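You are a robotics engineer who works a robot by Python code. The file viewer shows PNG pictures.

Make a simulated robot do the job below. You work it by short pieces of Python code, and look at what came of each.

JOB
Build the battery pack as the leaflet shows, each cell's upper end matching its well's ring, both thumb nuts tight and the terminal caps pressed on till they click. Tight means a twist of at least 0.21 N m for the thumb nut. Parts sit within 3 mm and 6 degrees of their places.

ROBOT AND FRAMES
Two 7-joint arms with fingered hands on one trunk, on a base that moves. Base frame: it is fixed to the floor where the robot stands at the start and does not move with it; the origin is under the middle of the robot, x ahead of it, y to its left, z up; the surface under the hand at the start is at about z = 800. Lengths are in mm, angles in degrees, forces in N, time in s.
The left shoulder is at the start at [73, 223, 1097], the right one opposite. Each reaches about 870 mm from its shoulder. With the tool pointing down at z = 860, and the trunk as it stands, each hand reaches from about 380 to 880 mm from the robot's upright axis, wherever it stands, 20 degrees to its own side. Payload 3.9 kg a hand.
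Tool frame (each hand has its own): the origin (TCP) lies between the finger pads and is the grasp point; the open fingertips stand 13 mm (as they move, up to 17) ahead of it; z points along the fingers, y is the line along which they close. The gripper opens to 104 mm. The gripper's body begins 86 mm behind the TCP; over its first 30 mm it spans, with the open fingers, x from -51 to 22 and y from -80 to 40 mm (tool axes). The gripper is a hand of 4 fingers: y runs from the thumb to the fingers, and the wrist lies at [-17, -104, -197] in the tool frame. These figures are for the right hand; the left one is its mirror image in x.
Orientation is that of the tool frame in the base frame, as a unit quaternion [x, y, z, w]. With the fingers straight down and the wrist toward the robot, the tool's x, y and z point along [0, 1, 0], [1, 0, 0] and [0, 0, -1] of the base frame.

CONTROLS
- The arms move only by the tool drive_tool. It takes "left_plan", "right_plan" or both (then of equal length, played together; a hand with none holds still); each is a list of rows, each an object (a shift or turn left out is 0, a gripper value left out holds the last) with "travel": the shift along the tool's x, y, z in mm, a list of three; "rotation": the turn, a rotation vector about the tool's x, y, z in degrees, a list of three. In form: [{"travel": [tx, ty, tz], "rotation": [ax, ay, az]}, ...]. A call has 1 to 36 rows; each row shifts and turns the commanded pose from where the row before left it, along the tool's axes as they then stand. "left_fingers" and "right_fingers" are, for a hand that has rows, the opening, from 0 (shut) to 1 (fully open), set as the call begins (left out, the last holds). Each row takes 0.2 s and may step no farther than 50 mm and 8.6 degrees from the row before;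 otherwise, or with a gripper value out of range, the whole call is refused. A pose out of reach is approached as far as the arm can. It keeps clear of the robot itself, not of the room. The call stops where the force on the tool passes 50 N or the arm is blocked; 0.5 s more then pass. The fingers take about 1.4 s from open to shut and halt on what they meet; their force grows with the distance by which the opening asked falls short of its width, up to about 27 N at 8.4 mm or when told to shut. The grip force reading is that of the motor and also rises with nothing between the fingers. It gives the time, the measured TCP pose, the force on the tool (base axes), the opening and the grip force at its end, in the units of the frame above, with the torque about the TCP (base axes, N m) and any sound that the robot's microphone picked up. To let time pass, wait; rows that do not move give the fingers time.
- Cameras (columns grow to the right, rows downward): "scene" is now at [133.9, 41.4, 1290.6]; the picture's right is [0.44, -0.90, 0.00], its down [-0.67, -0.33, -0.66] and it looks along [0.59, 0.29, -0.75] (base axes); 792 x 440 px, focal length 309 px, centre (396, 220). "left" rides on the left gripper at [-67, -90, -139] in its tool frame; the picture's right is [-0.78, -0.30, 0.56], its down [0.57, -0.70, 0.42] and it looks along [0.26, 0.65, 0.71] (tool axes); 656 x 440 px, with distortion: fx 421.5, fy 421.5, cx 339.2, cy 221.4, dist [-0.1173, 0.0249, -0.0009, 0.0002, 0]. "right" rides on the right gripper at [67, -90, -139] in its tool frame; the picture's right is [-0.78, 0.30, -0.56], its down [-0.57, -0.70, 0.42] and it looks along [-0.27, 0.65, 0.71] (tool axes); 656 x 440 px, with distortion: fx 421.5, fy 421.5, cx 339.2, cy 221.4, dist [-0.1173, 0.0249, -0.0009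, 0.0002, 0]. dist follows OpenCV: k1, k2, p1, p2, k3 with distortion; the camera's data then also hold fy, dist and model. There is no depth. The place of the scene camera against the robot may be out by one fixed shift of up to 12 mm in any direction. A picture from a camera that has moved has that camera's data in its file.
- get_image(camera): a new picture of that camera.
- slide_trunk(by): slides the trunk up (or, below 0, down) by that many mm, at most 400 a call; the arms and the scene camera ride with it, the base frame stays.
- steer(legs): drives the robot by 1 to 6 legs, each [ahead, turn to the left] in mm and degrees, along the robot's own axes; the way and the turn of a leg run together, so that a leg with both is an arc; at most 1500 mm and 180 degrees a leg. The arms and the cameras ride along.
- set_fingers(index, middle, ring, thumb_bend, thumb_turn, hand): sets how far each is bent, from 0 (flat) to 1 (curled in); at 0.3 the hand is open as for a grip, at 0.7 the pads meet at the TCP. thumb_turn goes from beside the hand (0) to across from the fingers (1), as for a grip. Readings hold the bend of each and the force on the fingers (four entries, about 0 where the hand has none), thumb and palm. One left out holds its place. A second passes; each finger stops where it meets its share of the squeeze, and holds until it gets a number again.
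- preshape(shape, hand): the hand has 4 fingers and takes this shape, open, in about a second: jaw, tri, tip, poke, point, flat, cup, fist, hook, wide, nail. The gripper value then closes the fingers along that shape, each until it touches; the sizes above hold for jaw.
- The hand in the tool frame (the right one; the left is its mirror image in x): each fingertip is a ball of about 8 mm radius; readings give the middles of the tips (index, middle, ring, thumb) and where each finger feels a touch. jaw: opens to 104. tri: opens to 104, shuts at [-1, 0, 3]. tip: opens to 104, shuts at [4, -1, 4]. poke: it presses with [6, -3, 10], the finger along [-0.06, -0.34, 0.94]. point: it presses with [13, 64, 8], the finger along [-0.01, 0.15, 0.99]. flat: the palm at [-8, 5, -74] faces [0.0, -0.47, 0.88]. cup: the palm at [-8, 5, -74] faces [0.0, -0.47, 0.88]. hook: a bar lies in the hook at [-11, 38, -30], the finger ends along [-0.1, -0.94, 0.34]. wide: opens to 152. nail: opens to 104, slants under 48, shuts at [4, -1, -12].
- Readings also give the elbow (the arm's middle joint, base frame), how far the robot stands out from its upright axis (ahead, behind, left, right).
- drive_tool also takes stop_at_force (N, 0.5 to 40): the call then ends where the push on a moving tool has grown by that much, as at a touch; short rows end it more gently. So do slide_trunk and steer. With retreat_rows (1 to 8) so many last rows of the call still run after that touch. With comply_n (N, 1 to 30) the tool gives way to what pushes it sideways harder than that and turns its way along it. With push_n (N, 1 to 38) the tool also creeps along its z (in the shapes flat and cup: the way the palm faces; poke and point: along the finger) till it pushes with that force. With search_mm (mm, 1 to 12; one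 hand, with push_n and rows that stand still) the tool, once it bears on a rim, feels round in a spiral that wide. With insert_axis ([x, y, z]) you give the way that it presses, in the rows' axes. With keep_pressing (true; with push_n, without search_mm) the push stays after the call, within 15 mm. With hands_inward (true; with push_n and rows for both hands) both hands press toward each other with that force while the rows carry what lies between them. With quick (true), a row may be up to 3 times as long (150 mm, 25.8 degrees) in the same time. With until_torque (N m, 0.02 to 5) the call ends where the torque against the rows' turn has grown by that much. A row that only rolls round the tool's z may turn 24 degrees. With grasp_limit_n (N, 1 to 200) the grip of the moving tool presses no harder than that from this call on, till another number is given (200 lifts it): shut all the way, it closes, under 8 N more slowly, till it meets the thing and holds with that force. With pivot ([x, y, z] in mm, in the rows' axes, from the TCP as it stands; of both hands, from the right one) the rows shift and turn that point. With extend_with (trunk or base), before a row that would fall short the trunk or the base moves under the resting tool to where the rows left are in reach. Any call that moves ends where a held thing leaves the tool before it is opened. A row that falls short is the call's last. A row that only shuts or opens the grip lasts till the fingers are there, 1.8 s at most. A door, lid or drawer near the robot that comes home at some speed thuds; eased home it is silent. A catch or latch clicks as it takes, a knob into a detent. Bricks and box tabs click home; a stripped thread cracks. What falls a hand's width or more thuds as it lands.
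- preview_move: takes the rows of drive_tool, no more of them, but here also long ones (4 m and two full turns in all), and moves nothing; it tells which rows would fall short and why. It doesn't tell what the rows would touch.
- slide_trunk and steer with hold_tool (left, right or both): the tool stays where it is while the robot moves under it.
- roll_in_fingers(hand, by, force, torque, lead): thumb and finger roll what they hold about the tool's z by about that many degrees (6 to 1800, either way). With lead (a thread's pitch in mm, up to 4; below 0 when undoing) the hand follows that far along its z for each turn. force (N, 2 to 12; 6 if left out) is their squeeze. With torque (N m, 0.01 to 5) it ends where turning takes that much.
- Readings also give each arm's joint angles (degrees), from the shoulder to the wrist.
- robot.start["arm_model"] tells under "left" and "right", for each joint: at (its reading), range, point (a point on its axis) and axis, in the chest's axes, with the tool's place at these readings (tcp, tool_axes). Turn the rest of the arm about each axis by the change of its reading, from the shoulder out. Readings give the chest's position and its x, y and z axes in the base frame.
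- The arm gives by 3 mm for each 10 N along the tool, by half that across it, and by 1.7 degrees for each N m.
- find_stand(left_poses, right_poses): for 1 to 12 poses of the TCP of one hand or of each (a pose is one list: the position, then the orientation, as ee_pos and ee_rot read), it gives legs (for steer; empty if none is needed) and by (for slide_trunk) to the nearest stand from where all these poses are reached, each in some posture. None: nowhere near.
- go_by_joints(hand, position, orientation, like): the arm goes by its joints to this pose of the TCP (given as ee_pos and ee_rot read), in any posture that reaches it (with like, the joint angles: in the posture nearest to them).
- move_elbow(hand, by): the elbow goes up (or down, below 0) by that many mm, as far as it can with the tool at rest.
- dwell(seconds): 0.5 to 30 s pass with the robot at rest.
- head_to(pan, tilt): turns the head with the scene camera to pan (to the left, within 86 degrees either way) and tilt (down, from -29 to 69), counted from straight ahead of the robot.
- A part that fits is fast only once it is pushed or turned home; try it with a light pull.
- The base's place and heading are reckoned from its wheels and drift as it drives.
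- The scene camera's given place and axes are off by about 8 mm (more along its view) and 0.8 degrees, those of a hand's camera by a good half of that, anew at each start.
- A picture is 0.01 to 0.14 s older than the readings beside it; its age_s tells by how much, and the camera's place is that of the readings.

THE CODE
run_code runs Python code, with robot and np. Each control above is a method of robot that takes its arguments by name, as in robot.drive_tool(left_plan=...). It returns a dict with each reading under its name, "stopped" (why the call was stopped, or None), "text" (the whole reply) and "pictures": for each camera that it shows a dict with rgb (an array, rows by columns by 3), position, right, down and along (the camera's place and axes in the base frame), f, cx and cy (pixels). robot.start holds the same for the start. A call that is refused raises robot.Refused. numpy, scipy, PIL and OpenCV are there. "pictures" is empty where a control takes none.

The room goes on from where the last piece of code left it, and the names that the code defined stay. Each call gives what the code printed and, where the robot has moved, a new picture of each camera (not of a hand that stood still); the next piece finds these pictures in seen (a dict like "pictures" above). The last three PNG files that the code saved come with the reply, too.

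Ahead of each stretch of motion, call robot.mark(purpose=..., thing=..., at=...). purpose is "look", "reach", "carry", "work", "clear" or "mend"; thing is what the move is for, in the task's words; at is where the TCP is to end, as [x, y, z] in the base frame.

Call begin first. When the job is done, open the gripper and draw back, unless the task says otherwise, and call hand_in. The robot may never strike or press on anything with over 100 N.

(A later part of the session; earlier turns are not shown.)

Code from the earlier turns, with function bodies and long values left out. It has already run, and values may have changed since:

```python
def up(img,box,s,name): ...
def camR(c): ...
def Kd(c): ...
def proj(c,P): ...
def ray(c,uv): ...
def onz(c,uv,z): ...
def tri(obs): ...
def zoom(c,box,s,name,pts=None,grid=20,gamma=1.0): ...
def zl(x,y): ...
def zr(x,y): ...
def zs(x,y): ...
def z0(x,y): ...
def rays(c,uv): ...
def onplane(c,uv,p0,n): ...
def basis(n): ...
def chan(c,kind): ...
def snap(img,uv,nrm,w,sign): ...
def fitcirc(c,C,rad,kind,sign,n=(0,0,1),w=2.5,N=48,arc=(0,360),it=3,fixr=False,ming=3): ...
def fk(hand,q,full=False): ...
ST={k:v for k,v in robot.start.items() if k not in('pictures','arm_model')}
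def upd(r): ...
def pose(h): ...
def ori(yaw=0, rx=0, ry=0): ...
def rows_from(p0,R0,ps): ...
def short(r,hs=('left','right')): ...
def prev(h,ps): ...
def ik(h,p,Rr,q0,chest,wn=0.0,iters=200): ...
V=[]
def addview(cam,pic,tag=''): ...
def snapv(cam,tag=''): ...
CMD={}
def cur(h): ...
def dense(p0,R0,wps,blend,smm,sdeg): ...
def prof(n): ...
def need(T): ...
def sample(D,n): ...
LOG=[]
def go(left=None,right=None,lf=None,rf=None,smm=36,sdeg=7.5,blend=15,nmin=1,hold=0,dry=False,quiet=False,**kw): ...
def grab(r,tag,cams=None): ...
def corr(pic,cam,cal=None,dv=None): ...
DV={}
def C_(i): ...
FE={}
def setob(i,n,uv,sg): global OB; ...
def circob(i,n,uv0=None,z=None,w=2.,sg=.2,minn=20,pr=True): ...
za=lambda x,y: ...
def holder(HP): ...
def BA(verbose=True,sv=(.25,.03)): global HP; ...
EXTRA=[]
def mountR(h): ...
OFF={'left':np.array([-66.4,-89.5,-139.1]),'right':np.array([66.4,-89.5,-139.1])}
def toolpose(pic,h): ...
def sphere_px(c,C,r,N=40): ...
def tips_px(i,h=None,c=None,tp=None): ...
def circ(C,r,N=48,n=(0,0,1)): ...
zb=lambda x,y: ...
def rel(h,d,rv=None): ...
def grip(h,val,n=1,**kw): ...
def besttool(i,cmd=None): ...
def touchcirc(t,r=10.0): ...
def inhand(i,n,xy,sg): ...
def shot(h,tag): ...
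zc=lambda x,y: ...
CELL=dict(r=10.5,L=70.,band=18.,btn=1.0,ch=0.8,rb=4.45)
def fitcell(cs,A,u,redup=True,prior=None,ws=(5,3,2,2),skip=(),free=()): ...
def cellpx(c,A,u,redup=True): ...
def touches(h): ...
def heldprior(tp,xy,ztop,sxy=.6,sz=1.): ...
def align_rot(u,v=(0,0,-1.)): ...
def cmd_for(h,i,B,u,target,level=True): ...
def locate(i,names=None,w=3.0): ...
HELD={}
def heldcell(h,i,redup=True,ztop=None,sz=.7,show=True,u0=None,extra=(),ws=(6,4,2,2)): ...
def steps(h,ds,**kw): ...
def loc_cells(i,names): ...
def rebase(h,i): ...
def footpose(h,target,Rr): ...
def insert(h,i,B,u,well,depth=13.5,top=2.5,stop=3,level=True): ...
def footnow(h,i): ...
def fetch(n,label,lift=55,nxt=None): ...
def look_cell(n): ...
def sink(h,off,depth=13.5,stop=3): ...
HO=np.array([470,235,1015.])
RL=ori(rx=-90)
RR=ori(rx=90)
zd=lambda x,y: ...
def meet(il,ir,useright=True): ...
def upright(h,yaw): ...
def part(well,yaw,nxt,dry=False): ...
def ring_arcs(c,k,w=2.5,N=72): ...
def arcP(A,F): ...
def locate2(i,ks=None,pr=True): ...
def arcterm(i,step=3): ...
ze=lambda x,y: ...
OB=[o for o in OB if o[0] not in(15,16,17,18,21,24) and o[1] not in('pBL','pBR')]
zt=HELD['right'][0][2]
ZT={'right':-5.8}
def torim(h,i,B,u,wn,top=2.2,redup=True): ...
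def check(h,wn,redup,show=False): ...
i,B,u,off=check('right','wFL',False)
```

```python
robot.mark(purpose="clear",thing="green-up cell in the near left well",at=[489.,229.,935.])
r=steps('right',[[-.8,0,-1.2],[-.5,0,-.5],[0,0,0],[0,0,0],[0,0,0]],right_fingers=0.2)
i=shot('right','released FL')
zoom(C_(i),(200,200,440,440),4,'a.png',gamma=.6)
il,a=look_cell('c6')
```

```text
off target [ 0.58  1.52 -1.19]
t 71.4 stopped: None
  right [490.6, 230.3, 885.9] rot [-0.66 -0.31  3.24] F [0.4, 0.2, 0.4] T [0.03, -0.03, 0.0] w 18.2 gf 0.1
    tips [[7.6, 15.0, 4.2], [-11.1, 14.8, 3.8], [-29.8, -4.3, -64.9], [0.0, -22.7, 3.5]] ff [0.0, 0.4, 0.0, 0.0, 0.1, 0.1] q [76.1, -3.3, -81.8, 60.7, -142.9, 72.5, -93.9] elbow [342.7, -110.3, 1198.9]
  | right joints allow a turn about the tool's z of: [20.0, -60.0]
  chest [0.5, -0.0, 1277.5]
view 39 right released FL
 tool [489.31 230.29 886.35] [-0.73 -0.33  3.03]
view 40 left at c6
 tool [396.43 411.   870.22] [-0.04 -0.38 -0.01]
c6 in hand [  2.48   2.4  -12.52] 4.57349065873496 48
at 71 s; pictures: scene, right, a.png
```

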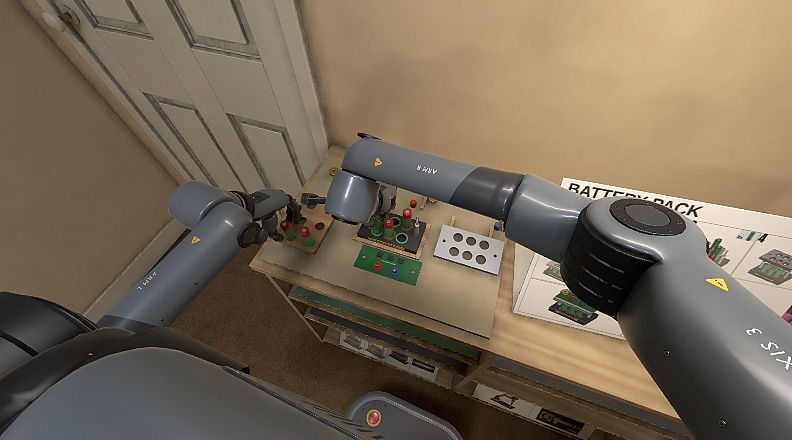

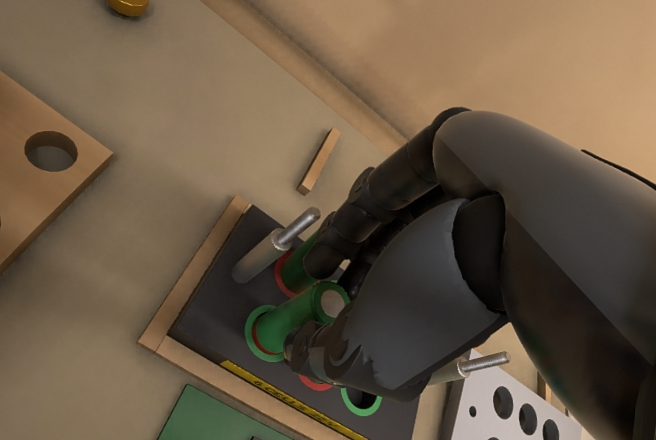

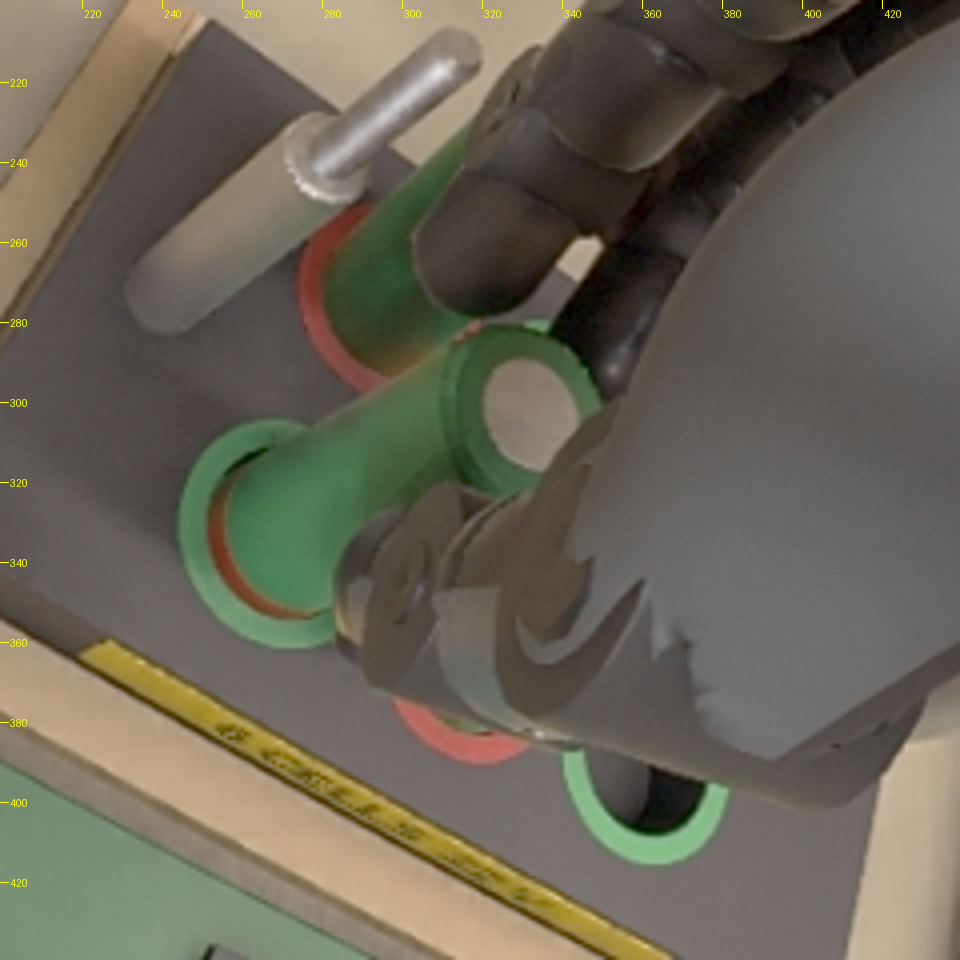

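```python
def steps2(dl,dr,**kw):
    a={};E={}
    for h,ds in(('left',dl),('right',dr)):
        p,Rr=cur(h); ps=[]
        for d in ds: p=p+np.array(d,float); ps.append((p,Rr))
        a[h+'_plan']=rows_from(*cur(h),ps); E[h]=ps[-1]
    r=upd(robot.drive_tool(**a,**kw)); LOG.append(r)
    for h in E: CMD[h]=E[h] if r['stopped'] is None else None
    short(r); return r
def next_pass(n,il,a):
    d=V[il]['tp'][1].apply([a[0]-.7,a[1]+.3,a[2]+10.])*.9
    robot.mark(purpose="reach",thing="next cell to turn over",at=[float(x) for x in cur('left')[0]+d])
    r=steps2([d]+[[0,0,0]]*7,[[0,0,z] for z in(2,4,6,8,8,7,6,4)],left_fingers=0.0,grasp_limit_n=15)
    assert r['stopped'] is None and ST['left_finger forces'][4]>3
    i=shot('left','grip '+n); locate(i,[k for k in('c3','c6') if k!=n and k in LEFTCELLS])
    zt=-(FE[n][2]-CELL['btn']-V[i]['tp'][0][2]-DV.get(i,np.zeros(6))[2]); print('zt',zt); ZT['left']=zt
    HELD['left']=(np.array([0.5,.5,zt]),np.array([0,0,1.])); heldcell('left',i,show=False,ztop=zt,sz=.3)
    p,Rl=cur('left'); pr,Rr=cur('right')
    wl=[(p+[0,0,45],Rl),(p+[10,-25,105],ori(rx=-25)),(HO+[0,28,0],RL)]
    wr=[(pr+[-5,-25,45],ori(rx=12)),(HO+[0,-75,-5],ori(rx=70)),(HO+[0,-62,0],RR)]
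    return wl,wr
LEFTCELLS=['c3','c6']
wl,wr=next_pass('c6',il,a)
PS=go(left=wl,right=wr,blend=20,dry=True)
for a_,b_ in zip(PS['left'],PS['right']): print(a_[0],b_[0],np.linalg.norm(a_[0]+a_[1].apply([0,0,61])-b_[0]).round(),np.linalg.norm(a_[0]+a_[1].apply(OFF['left'])-b_[0]-b_[1].apply(OFF['right'])).round())
```

```text
t 73.5 stopped: None
  left [398.3, 412.7, 870.2] rot [-0.08 -0.41 -0.16] F [-0.1, 0.3, -0.3] T [0.01, 0.02, 0.0] w 10.3 gf 10.3
    tips [[-8.3, 12.8, 4.3], [10.6, 11.0, 4.1], [29.9, -7.5, -62.1], [0.1, -17.0, 3.0]] ff [6.8, 5.0, 0.0, 0.0, 11.5, 0.0] q [-30.9, 36.2, 6.7, 124.8, 32.3, -55.1, 7.7] elbow [-54.5, 389.8, 1072.5]
  right [490.4, 230.4, 931.1] rot [-0.74 -0.39  3.08] F [0.1, -1.4, -0.3] T [-0.02, 0.02, 0.01] w 19.2 gf 0.1
    tips [[7.9, 18.1, 3.5], [-11.0, 18.0, 3.7], [-29.6, -6.8, -54.0], [1.4, -20.4, 3.4]] ff [0.0, 0.0, 0.1, 0.0, 0.1, 0.1] q [80.2, -0.4, -79.2, 65.5, -139.5, 76.5, -94.7] elbow [355.3, -119.5, 1223.0]
  | left_touch: [[-4.6, 7.8, 3.9], [7.9, 7.5, 3.5], -, [0.4, -11.1, 2.9]]
  | left joints allow a turn about the tool's z of: [200.0, -60.0]
  | right joints allow a turn about the tool's z of: [30.0, -60.0]
  chest [0.6, -0.0, 1277.5]
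view 41 left grip c6
 tool [398.7  412.83 872.03] [-0.04 -0.4   0.02]
 located by ['c3'] [-0.2  -0.26 -0.18 -0.01  0.01 -0.  ] cost 0.2
zt -10.264016390753097
 touch xy [ 1.4  -0.59] top in hand [  0.5    0.49 -10.61] axis in hand [3.42 2.3 ] tilt [2.7  3.39] foot [402.18 417.18 813.16] [{'bot': (22, 0.01), 'side': (27, 0.34), 'btn': (9, -0.57), 'band': (12, -0.15), 'top': (11, 0.11)}]
15 rows; every row is in reach
left fingertips at the last pose, as now bent (base frame): [[482.0, 259.0, 1022.0], [480.0, 259.0, 1003.0], [462.0, 325.0, 984.0], [452.0, 260.0, 1014.0]]
right fingertips at the last pose, as now bent (base frame): [[488.0, 177.0, 1022.0], [488.0, 177.0, 1003.0], [463.0, 119.0, 984.0], [450.0, 176.0, 1015.0]]
[399.26 413.44 888.79] [488.97 223.54 941.53] 239.0 121.0
[399.58 412.63 917.34] [486.87 213.06 960.38] 241.0 133.0
[402.51 405.32 938.98] [484.51 202.44 977.74] 233.0 156.0
[405.48 397.88 956.85] [482.7  197.02 982.17] 217.0 181.0
[408.56 390.26 974.36] [480.91 191.81 986.09] 201.0 211.0
[414.35 377.92 982.47] [479.12 186.6  990.01] 183.0 238.0
[421.31 363.56 986.54] [477.33 181.39 993.93] 165.0 264.0
[428.26 349.19 990.61] [475.55 176.17 997.84] 147.0 290.0
[435.22 334.83 994.67] [ 473.76  170.96 1001.76] 129.0 314.0
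[442.18 320.46 998.74] [ 471.97  165.75 1005.68] 112.0 336.0
[ 449.13  306.1  1002.8 ] [ 470.32  161.27 1009.43] 96.0 356.0
[ 456.09  291.73 1006.87] [ 470.    164.03 1011.55] 73.0 365.0
[ 463.04  277.37 1010.93] [ 470.    168.51 1013.27] 50.0 368.0
[ 467.68  267.79 1013.64] [ 470.    171.5  1014.42] 36.0 369.0
[ 470.  263. 1015.] [ 470.  173. 1015.] 29.0 368.0
at 73 s; pictures: scene, right, left
```

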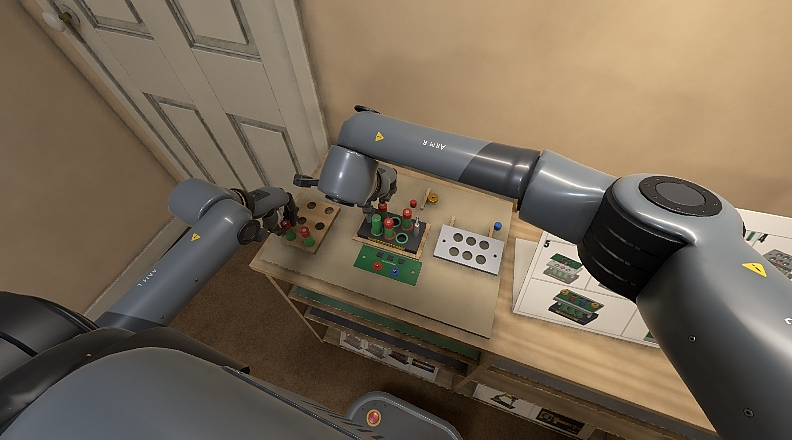

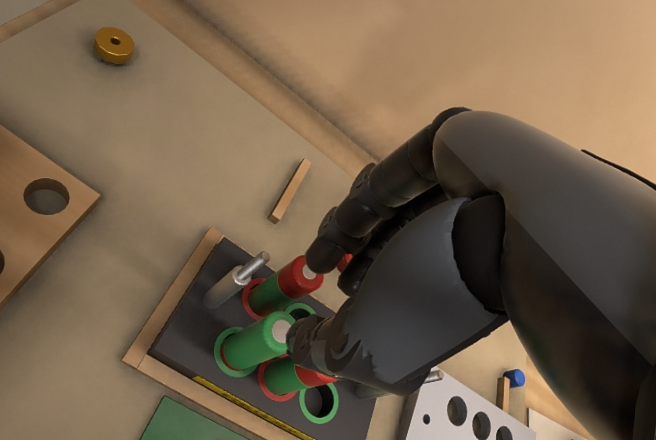

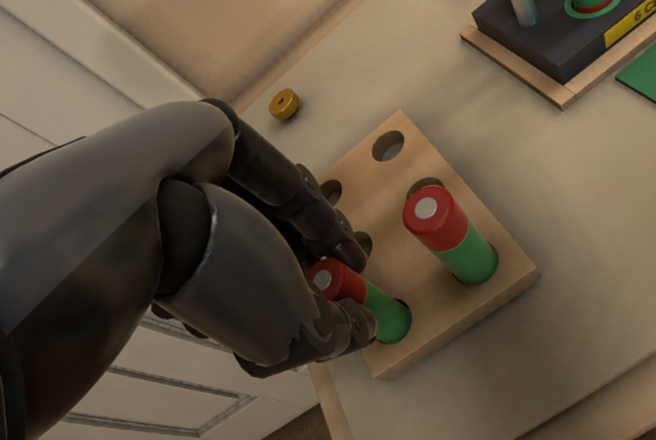

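```python
HELD['left']=(np.array([0.5,.5,ZT['left']]),np.radians([1,-1,57.3]))
robot.mark(purpose="carry",thing="cell to the right hand, to turn it green end up",at=[470.,263.,1015.])
r=go(left=wl,right=wr,rf=0.38,blend=20,smm=32,hold=1)
def meet(zend=-6.0):
    il=shot('left','meet'); ir=shot('right','meet')
    B,u=heldcell('left',il,show=True,ztop=ZT['left'],sz=.2)
    c=C_(ir); f=fitcirc(c,B,6.,'gr',1,n=u,w=5,fixr=False)
    print('end by right camera',f['C'],f['r'],f['n'],'by left',B)
    assert f['n']>25 and np.linalg.norm(f['C']-B)<3
    E=(B+f['C'])/2
    pr,Rr=V[ir]['tp']
    Rn=align_rot(Rr.apply([0,0,1.]),-u)*Rr
    pn=E-Rn.apply([-1.2,-1.2,zend])
    pc,Rc=cur('right'); t=(pc+(pn-pr),Rn*Rr.inv()*Rc)
    robot.mark(purpose="reach",thing="cell's green end",at=[float(x) for x in t[0]])
    r=go(right=[(t[0]+u*18,t[1]),t],smm=14,blend=6,hold=1,quiet=True)
    i=shot('right','around end')
    f=fitcirc(C_(i),E,6.,'gr',1,n=u,w=5); 
    a=V[i]['tp'][1].inv().apply(f['C']-V[i]['tp'][0]); print('end in right hand',a,f['r'],f['n'])
    return i,a,u
i,a,u=meet(-5.0)
```

```text
left 16 rows; off target [-1.9 -1.5 -0.8] [-0.   -0.34 -0.11]
right 16 rows; off target [-0.8 -0.8 -0.4] [-0.11  0.23 -0.11]
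t 77.3 stopped: None
  left [468.1, 261.5, 1014.2] rot [-90.    -0.34  -0.11] F [0.4, -0.3, -0.7] T [0.02, 0.0, -0.04] w 10.0 gf 15.0
    tips [[-8.3, 12.8, 4.3], [10.6, 11.0, 4.1], [29.9, -4.2, -64.3], [0.2, -17.0, 2.8]] ff [8.4, 7.2, 0.0, 0.1, 14.4, 0.1] q [-11.3, 20.3, 22.5, 105.8, 109.7, -71.8, 12.5] elbow [32.9, 330.6, 1010.9]
  right [469.2, 172.2, 1014.6] rot [89.89  0.23 -0.11] F [-1.2, -0.2, -0.3] T [-0.01, -0.01, 0.02] w 37.1 gf 0.1
    tips [[9.2, 28.1, 4.7], [-11.1, 26.3, 4.0], [-29.6, -6.8, -54.0], [-0.4, -28.1, 2.4]] ff [0.1, 0.1, 0.0, 0.1, 0.0, 0.0] q [20.2, 26.3, -48.7, 99.2, -165.0, 1.8, -72.6] elbow [194.8, -324.9, 1034.0]
  | left_touch: [[-5.3, 7.6, 4.4], [7.8, 7.1, 4.6], -, [-1.1, -10.9, 2.5]]
  | left joints allow a turn about the tool's z of: [90.0, -160.0]
  | right joints allow a turn about the tool's z of: [260.0, -130.0]
  chest [0.3, 0.9, 1278.2]
view 42 left meet
 tool [ 469.28  262.49 1014.3 ] [-89.81   0.14  -0.4 ]
view 43 right meet
 tool [ 469.73  172.79 1015.4 ] [89.83  0.14 -0.37]
 touch xy [ 0.86 -0.6 ] top in hand [  0.61   1.63 -10.38] axis in hand [ 1.95 -2.69] tilt [ -3.03 -57.18] foot [ 467.31  203.51 1011.11] [{'bot': (22, -0.01), 'side': (32, 0.13), 'btn': (10, -0.03), 'band': (11, -0.06), 'top': (11, -0.19)}]
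end by right camera [ 466.16  203.54 1012.  ] 5.956133510456361 34 by left [ 467.31  203.51 1011.11]
right 5 rows; off target [-0.38  0.29 -1.44] [0.09 0.24 0.14]
view 44 right around end
 tool [ 468.48  209.15 1011.72] [92.31 -1.83 -2.42]
end in right hand [-0.36 -0.68 -5.72] 5.911074545319774 46
at 79 s; pictures: scene, right, left, a.png
```

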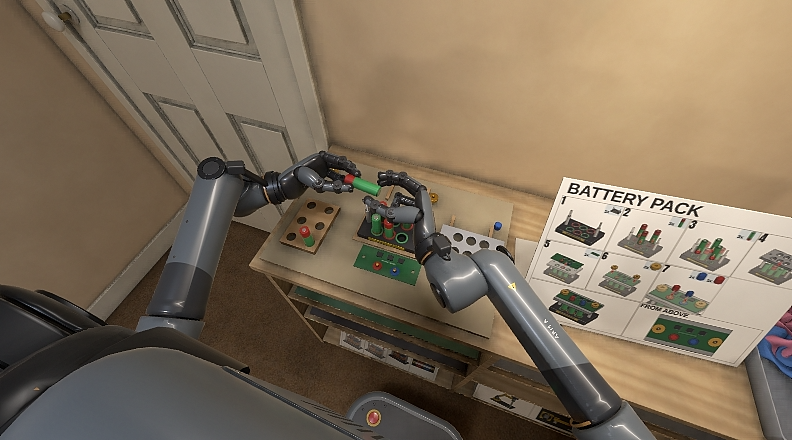

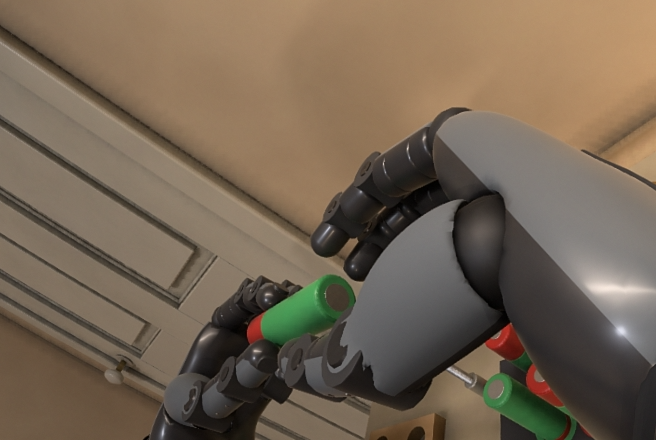

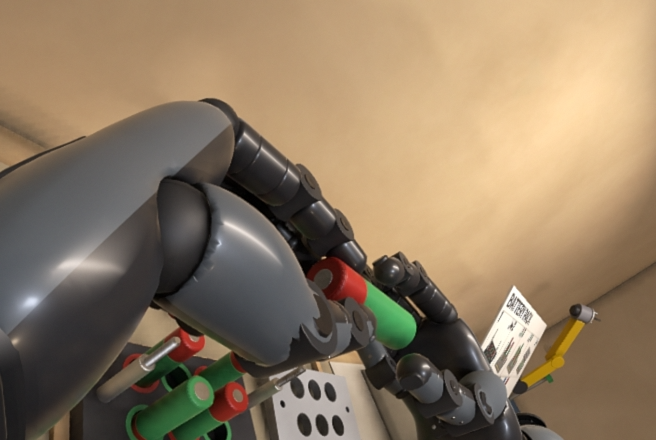

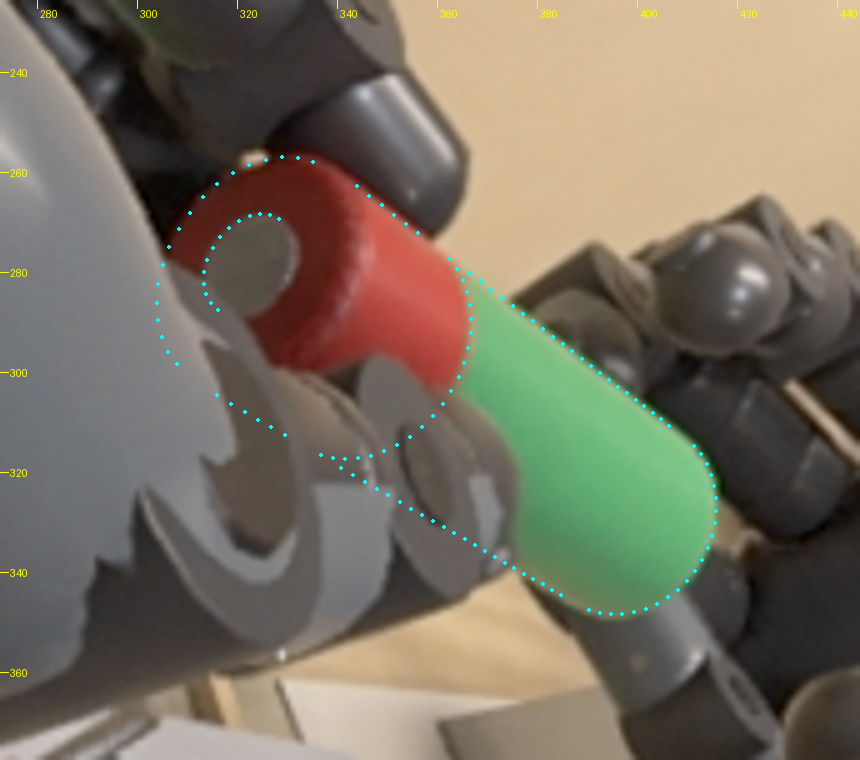

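```python
def takeover(a):
    r=steps('right',[[0,0,0]]*9,right_fingers=0.0,grasp_limit_n=15)
    if ST['right_finger forces'][4]<9: grip('right',0,n=2)
    assert ST['right_finger forces'][4]>8 and min(ST['right_finger forces'][:2])>2
    robot.mark(purpose="clear",thing="cell, now in the right hand",at=[470.,305.,1013.])
    r=grip('left',0.34)
    i=shot('right','holds'); ZT['right']=a[2]
    HELD['right']=(np.array([-1,-1.5,a[2]]),np.array([0,0,1.]))
    B,u=heldcell('right',i,redup=False,ztop=a[2],sz=.1,show=False)
    CMD['right']=(V[i]['tp'][0],CMD['right'][1])
takeover(a)
r=part('wBM',9,'c3')
i=shot('right','hover BM'); locate2(i); B,u=heldcell('right',i,redup=False,ztop=ZT['right'],sz=.1); print('foot - well',B-FE['wBM'])
```

```text
off target [-0.68  0.19 -1.14]
t 81.6 stopped: None
  right [467.8, 208.8, 1011.4] rot [92.4   0.29 -2.75] F [-0.2, 0.6, 0.3] T [0.03, -0.01, 0.01] w 10.8 gf 15.1
    tips [[8.2, 12.7, 4.5], [-11.1, 12.3, 3.9], [-30.1, -5.1, -63.4], [-0.2, -16.0, 2.4]] ff [8.2, 6.8, 0.1, 0.0, 15.3, 0.1] q [15.8, 16.0, -46.6, 93.7, -165.0, 0.5, -81.0] elbow [172.4, -279.0, 1010.3]
  | left_touch: [[-4.9, 7.6, 4.5], [8.4, 7.0, 3.8], -, [-0.1, -11.6, 3.2]]
  | right_touch: [[4.2, 8.4, 4.0], [-7.7, 7.9, 3.6], -, [-0.8, -11.2, 2.0]]
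  | right joints allow a turn about the tool's z of: [190.0, -130.0]
  chest [0.3, 1.0, 1278.2]
t 83.3 stopped: None
  left [468.2, 261.6, 1014.1] rot [-90.    -0.34  -0.11] F [0.9, 0.5, -0.7] T [0.02, -0.03, -0.03] w 35.4 gf 0.0
    tips [[-8.5, 26.2, 4.5], [10.2, 26.0, 3.3], [30.2, -6.6, -54.0], [-0.2, -26.9, 2.5]] ff [0.0, 0.0, 0.1, 0.1, 0.1, 0.0] q [-11.3, 20.3, 22.5, 105.8, 109.7, -71.7, 12.5] elbow [32.9, 330.6, 1010.9]
  | right_touch: [[4.8, 8.2, 4.1], [-7.7, 7.6, 4.1], -, [-0.3, -11.2, 2.5]]
  | left joints allow a turn about the tool's z of: [90.0, -160.0]
  chest [0.3, 1.0, 1278.2]
view 45 right holds
 tool [ 468.38  208.97 1011.71] [92.26 -1.83 -2.43]
 touch xy [-1.03 -0.48] top in hand [-0.94  0.19 -5.7 ] axis in hand [-1.47 -0.46] tilt [ 2.24 57.25] foot [ 471.02  272.75 1011.52] [{'disc': (11, 0.03), 'bot': (22, -0.06), 'side': (27, 0.0), 'band': (22, 0.1), 'top': (11, 0.51)}]
left 18 rows; off target [ 0.08 -0.25 -2.46] [-0.24 -0.57 -0.  ]
right 18 rows; off target [-0.03  0.72 -0.23] [-0.05  0.01  0.08]
t 88.0 stopped: None
  left [399.8, 362.1, 870.3] rot [-0.24 -0.57  0.  ] F [-0.3, 0.1, -0.3] T [-0.01, 0.02, 0.02] w 35.1 gf 0.1
    tips [[-8.5, 26.2, 4.5], [10.2, 26.0, 3.3], [30.2, -6.6, -54.0], [-0.2, -26.4, 2.8]] ff [0.1, 0.0, 0.0, 0.0, 0.0, 0.0] q [-31.2, 37.1, -1.2, 128.7, 22.8, -55.2, 17.3] elbow [-58.1, 388.0, 1072.6]
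  right [527.7, 200.9, 903.6] rot [ 1.43 -0.44  9.08] F [-0.2, -0.7, 0.3] T [0.03, -0.05, -0.02] w 9.7 gf 14.8
    tips [[8.4, 12.7, 5.0], [-11.1, 12.3, 3.9], [-30.1, -5.1, -63.4], [-0.2, -16.0, 2.4]] ff [8.7, 7.6, 0.0, 0.0, 14.7, 0.0] q [73.4, 6.3, -77.3, 66.7, -142.9, 66.7, -103.9] elbow [360.0, -160.0, 1193.9]
  | right_touch: [[5.6, 8.4, 4.4], [-7.5, 8.1, 3.3], -, [-0.7, -11.2, 2.5]]
  | left joints allow a turn about the tool's z of: [190.0, -80.0]
  | right joints allow a turn about the tool's z of: [40.0, -40.0]
  chest [0.4, 1.1, 1278.7]
view 46 right hover BM
 tool [527.94 201.07 904.01] [ 1.43 -0.26  9.05]
 arcs {'BL': 36, 'BM': 45, 'BR': 51, 'FL': 61, 'FM': 56, 'FR': 40} dv [ 0.34 -0.33  0.6  -0.01 -0.02  0.  ] med 0.17
 touch xy [-0.78 -0.16] top in hand [-1.54 -0.59 -5.69] axis in hand [-0.77  0.18] tilt [0.45 0.71] foot [528.47 199.83 840.77] [{'disc': (8, -1.21), 'bot': (14, -0.12), 'side': (25, 0.64), 'band': (22, 0.13), 'top': (9, 0.11)}]
foot - well [0.42 0.7  8.76]
at 88 s; pictures: scene, right, left, a.png
```

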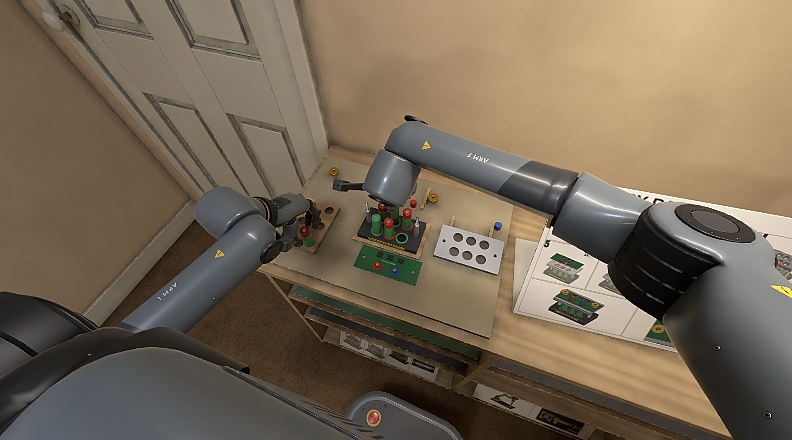

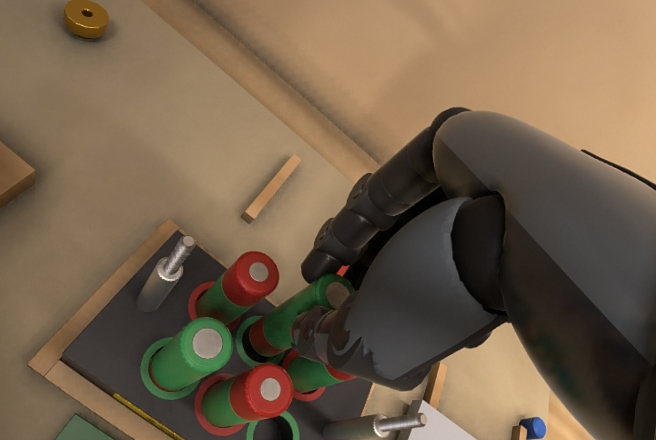

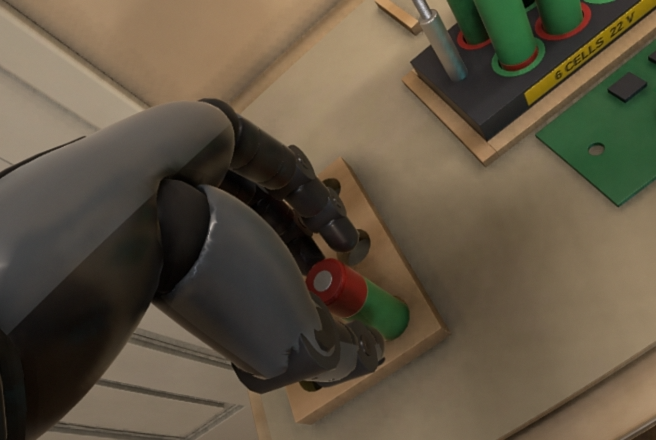

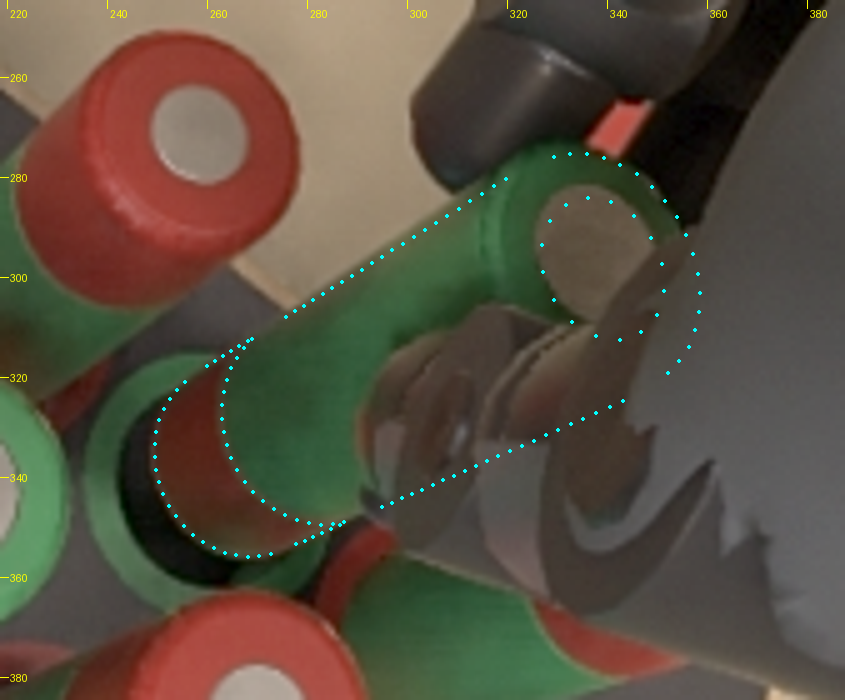

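```python
i,B,u,off=torim('right',i,B,u,'wBM',redup=False)
if np.hypot(*off[:2])<.9:
    r=sink('right',off*[.7,.7,1],depth=8)
    i,B,u,off=check('right','wBM',False,show=True)
```

```text
right 3 rows; off target [ 1.99 -0.67 -0.06] [0.14 0.01 0.09]
view 47 right rim wBM
 tool [528.49 200.12 897.38] [0.76 0.08 9.02]
 arcs {'BL': 30, 'BM': 50, 'BR': 35, 'FL': 59, 'FM': 46, 'FR': 43} dv [-0.1  -0.23  0.98 -0.02 -0.02  0.01] med 0.17
 touch xy [-0.93 -0.28] top in hand [-1.29 -0.41 -5.7 ] axis in hand [-1.06 -0.03] tilt [-0.01 -0.29] foot [528.19 198.12 834.54] [{'disc': (9, -0.97), 'side': (25, 0.89), 'band': (21, 0.01), 'top': (9, -0.1)}]
foot - well [ 0.13 -1.01  2.54]
at 89 s; pictures: scene, right
```

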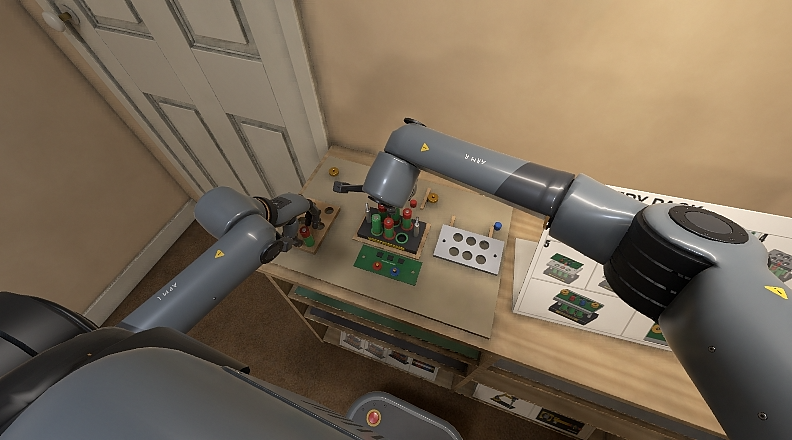

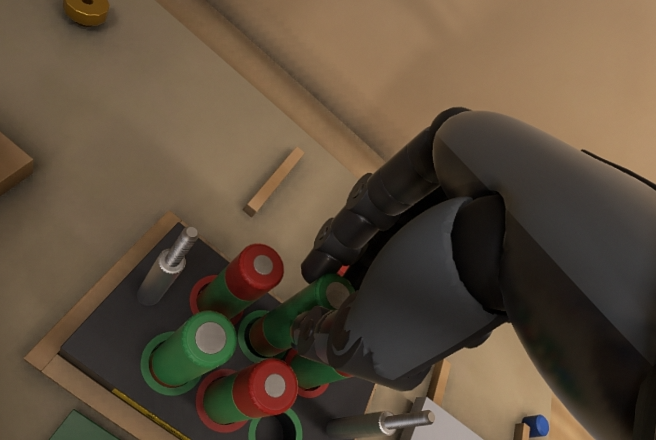

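```python
c=C_(i)
zoom(c,(225,295,305,375),12,'a.png',pts=np.vstack([cellpx(c,B-u*CELL['L'],u,False),proj(c,circ(FE['wBM'],11.1,72))]),gamma=.5)
c=C_(37)
zoom(c,(222,298,302,378),12,'b.png',pts=np.vstack([proj(c,circ(FE['wFL'],11.1,72))]),gamma=.5)
```

```text
at 89 s; pictures: a.png, b.png
```

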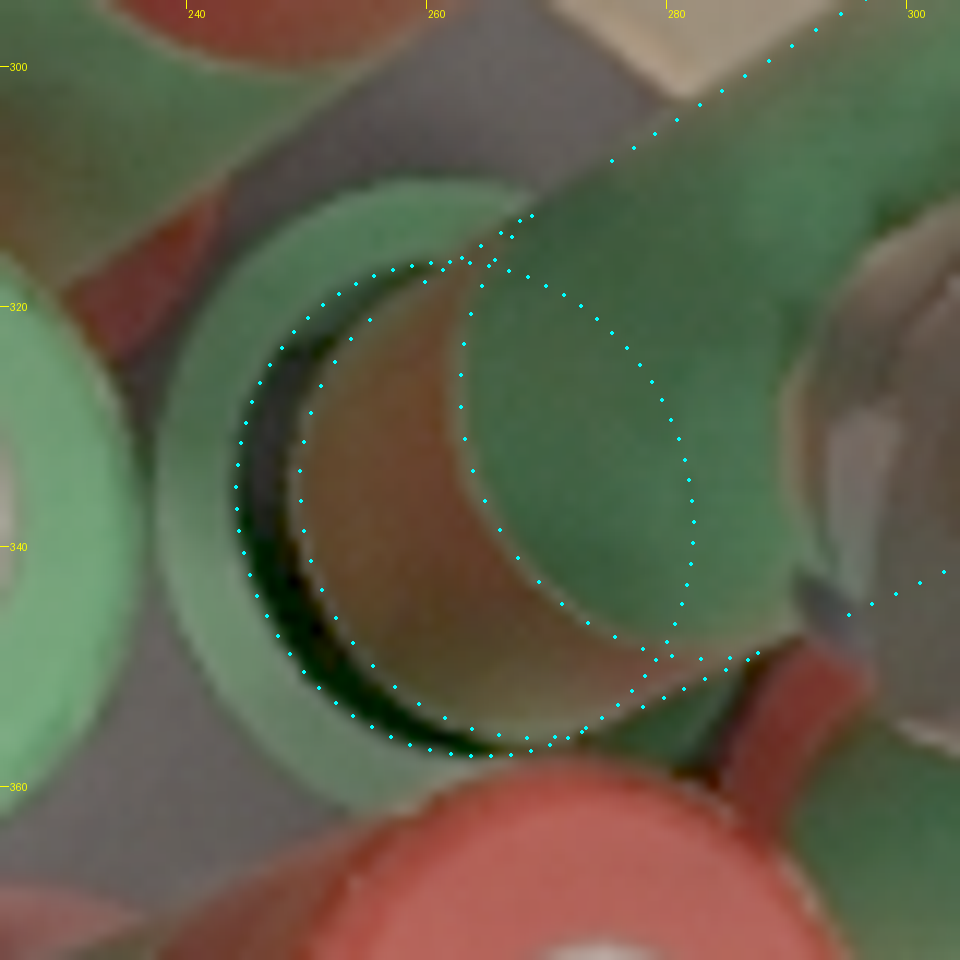

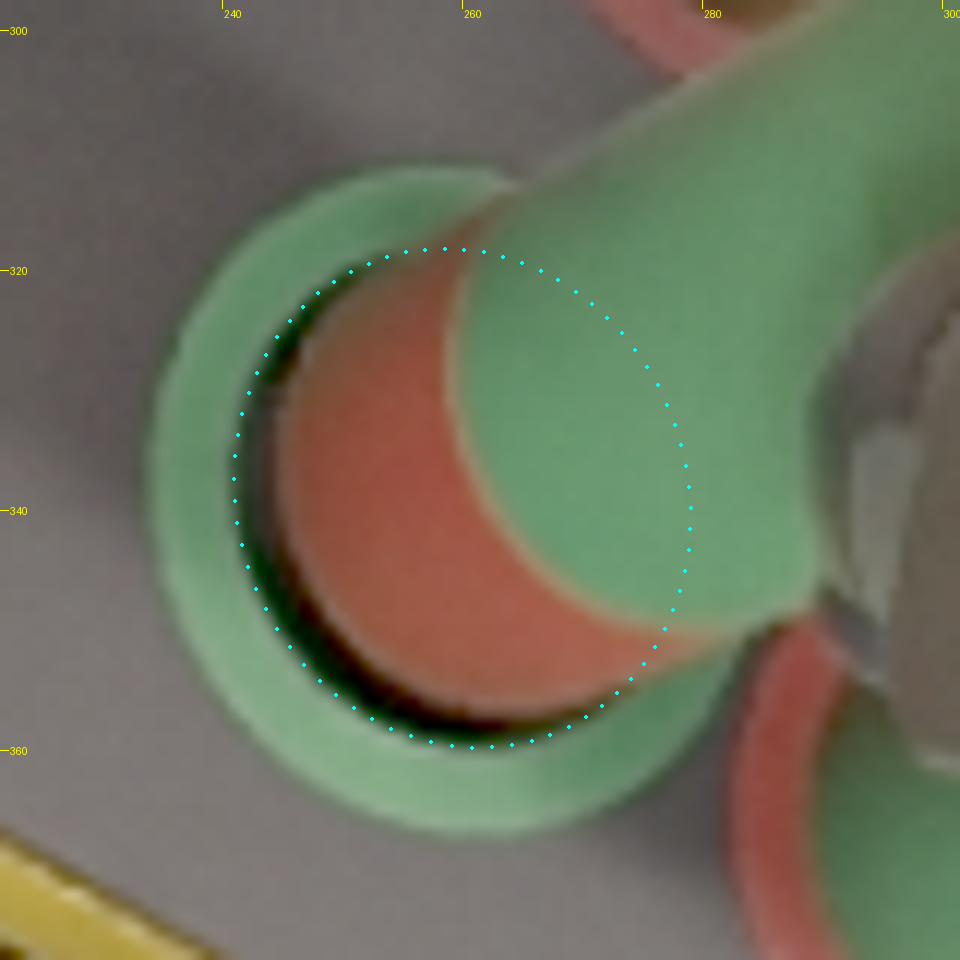

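```python
r=sink('right',np.array([0.1,-.7,2.5]),depth=8)
i=shot('right','in BM'); locate2(i); print(footnow('right',i)-FE['wBM'])
```

```text
off target [-0.01  0.93 -0.26]
t 90.9 stopped: None
  right [527.7, 201.9, 886.5] rot [0.89 0.01 9.08] F [0.2, -0.4, 0.0] T [0.01, 0.01, 0.0] w 9.7 gf 15.0
    tips [[8.4, 12.7, 5.0], [-11.1, 12.3, 3.9], [-30.1, -5.1, -63.4], [-0.2, -16.0, 2.4]] ff [8.6, 7.7, 0.1, 0.0, 14.7, 0.1] q [72.6, 4.5, -78.3, 63.9, -143.5, 65.6, -104.1] elbow [355.7, -153.5, 1193.0]
  | right_touch: [[5.1, 8.5, 2.8], [-8.2, 7.7, 4.2], -, [-1.2, -10.4, 3.8]]
  | right joints allow a turn about the tool's z of: [40.0, -40.0]
  chest [0.4, 1.0, 1278.7]
view 48 right in BM
 tool [527.24 201.46 887.43] [0.69 0.04 9.07]
 arcs {'BL': 35, 'BM': 23, 'BR': 21, 'FL': 54, 'FM': 48, 'FR': 42} dv [-0.15  0.56  1.19  0.01 -0.02 -0.02] med 0.18
[-1.1   1.04 -7.2 ]
at 91 s; pictures: scene, right
```

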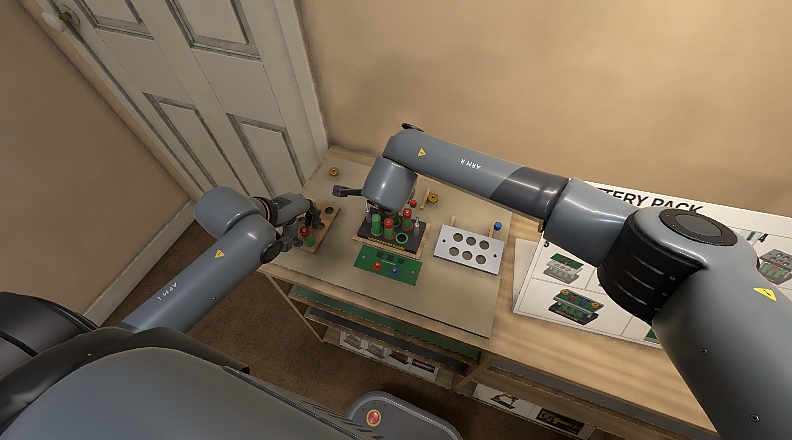

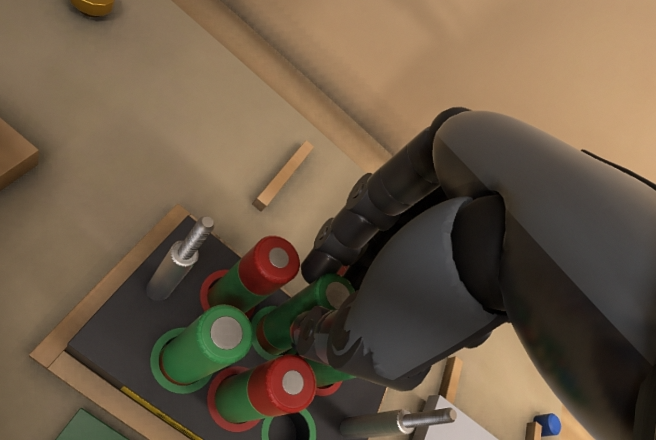

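```python
robot.mark(purpose="clear",thing="green-up cell in the far middle well",at=[528.,201.,932.])
r=steps('right',[[.8,-.3,-.8],[0,0,0],[0,0,0],[0,0,0],[0,0,0]],right_fingers=0.2)
i=shot('right','released BM')
zoom(C_(i),(200,200,440,440),4,'a.png',gamma=.6)
il,a=look_cell('c3')
LEFTCELLS=['c3']
wl,wr=next_pass('c3',il,a)
HELD['left']=(np.array([0.5,.5,ZT['left']]),np.radians([1,-1,57.3]))
PS=go(left=wl,right=wr,blend=20,smm=32,dry=True)
for a_,b_ in zip(PS['left'],PS['right']): print(a_[0],b_[0],np.linalg.norm(a_[0]+a_[1].apply([0,0,61])-b_[0]).round(),np.linalg.norm(a_[0]+a_[1].apply(OFF['left'])-b_[0]-b_[1].apply(OFF['right'])).round())
```

```text
off target [0.39 0.23 1.64]
t 92.0 stopped: None
  right [528.9, 200.9, 887.6] rot [0.98 0.08 9.08] F [0.2, 0.2, 0.0] T [-0.02, 0.0, -0.01] w 18.4 gf 0.0
    tips [[8.1, 17.0, 5.0], [-10.6, 17.8, 3.7], [-30.1, -5.1, -63.4], [0.6, -20.7, 3.3]] ff [0.0, 0.1, 0.0, 0.0, 0.3, 0.0] q [72.6, 4.6, -78.3, 63.8, -143.5, 65.4, -104.1] elbow [355.7, -153.5, 1193.0]
  | right joints allow a turn about the tool's z of: [40.0, -40.0]
  chest [0.3, 1.0, 1278.7]
view 49 right released BM
 tool [528.14 201.16 887.09] [0.81 0.03 8.96]
view 50 left at c3
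 tool [399.64 362.25 871.3 ] [-0.01 -0.41  0.01]
c3 in hand [  0.6    0.49 -11.46] 4.567923379701667 48
t 94.8 stopped: None
  left [400.1, 362.4, 872.4] rot [-0.24 -0.57  0.  ] F [0.4, -0.2, -0.7] T [0.01, 0.03, 0.05] w 13.9 gf 15.0
    tips [[-8.1, 16.2, 4.4], [10.8, 13.0, 2.9], [29.7, -4.3, -63.9], [0.7, -13.8, 2.2]] ff [6.8, 5.3, 0.0, 0.0, 12.2, 0.0] q [-31.0, 37.3, -1.0, 128.8, 23.1, -55.4, 17.3] elbow [-53.6, 387.9, 1070.5]
  right [529.1, 201.2, 932.1] rot [0.98 0.08 9.08] F [0.2, 0.4, -0.7] T [0.0, -0.02, 0.03] w 20.5 gf 0.0
    tips [[8.4, 18.9, 4.3], [-10.6, 17.8, 3.7], [-30.0, -7.3, -54.1], [0.5, -19.9, 3.0]] ff [0.0, 0.1, 0.1, 0.1, 0.0, 0.0] q [76.3, 7.5, -76.1, 68.6, -139.9, 69.4, -104.9] elbow [363.7, -162.8, 1213.2]
  | left_touch: [[-6.3, 12.2, 3.5], [6.9, 8.5, 2.1], -, [0.1, -7.9, 3.9]]
  | left joints allow a turn about the tool's z of: [180.0, -80.0]
  | right joints allow a turn about the tool's z of: [40.0, -40.0]
  chest [0.2, 1.1, 1278.7]
view 51 left grip c3
 tool [400.4  362.15 873.09] [-0.16 -0.43  0.05]
no rings
zt -9.020333488511028
 touch xy [-1.51  2.69] top in hand [-1.18  3.74 -9.48] axis in hand [3.99 0.79] tilt [1.21 3.82] foot [405.54 365.64 813.27] [{'bot': (22, 0.01), 'side': (31, 0.06), 'btn': (14, -0.52), 'band': (11, -0.27), 'top': (13, 0.07)}]
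16 rows; every row is in reach
left fingertips at the last pose, as now bent (base frame): [[484.0, 258.0, 1022.0], [481.0, 259.0, 1003.0], [463.0, 326.0, 984.0], [454.0, 261.0, 1014.0]]
right fingertips at the last pose, as now bent (base frame): [[489.0, 177.0, 1023.0], [488.0, 177.0, 1004.0], [463.0, 119.0, 985.0], [450.0, 176.0, 1015.0]]
[400.42 362.26 886.02] [527.61 196.15 939.1 ] 238.0 143.0
[400.52 362.02 909.91] [525.79 187.11 955.38] 240.0 148.0
[402.82 356.26 933.46] [522.92 176.97 973.73] 233.0 158.0
[405.62 349.26 950.27] [517.32 173.86 979.89] 216.0 170.0
[408.43 342.26 967.05] [511.34 172.11 983.7 ] 196.0 186.0
[412.39 334.94 979.71] [505.36 170.36 987.5 ] 177.0 207.0
[418.67 326.98 984.05] [499.38 168.61 991.31] 159.0 230.0
[425.09 318.98 987.92] [493.4  166.86 995.11] 142.0 253.0
[431.5  310.99 991.79] [487.42 165.1  998.91] 125.0 277.0
[437.92 302.99 995.66] [ 481.44  163.35 1002.72] 108.0 301.0
[444.34 294.99 999.52] [ 475.47  161.6  1006.52] 93.0 323.0
[ 450.75  286.99 1003.39] [ 470.63  160.99 1009.91] 77.0 342.0
[ 457.17  279.   1007.26] [ 470.    164.58 1011.76] 60.0 354.0
[ 463.58  271.   1011.13] [ 470.    168.79 1013.38] 43.0 363.0
[ 467.86  265.67 1013.71] [ 470.    171.6  1014.46] 33.0 367.0
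[ 470.  263. 1015.] [ 470.  173. 1015.] 29.0 368.0
at 95 s; pictures: scene, right, left, a.png
```

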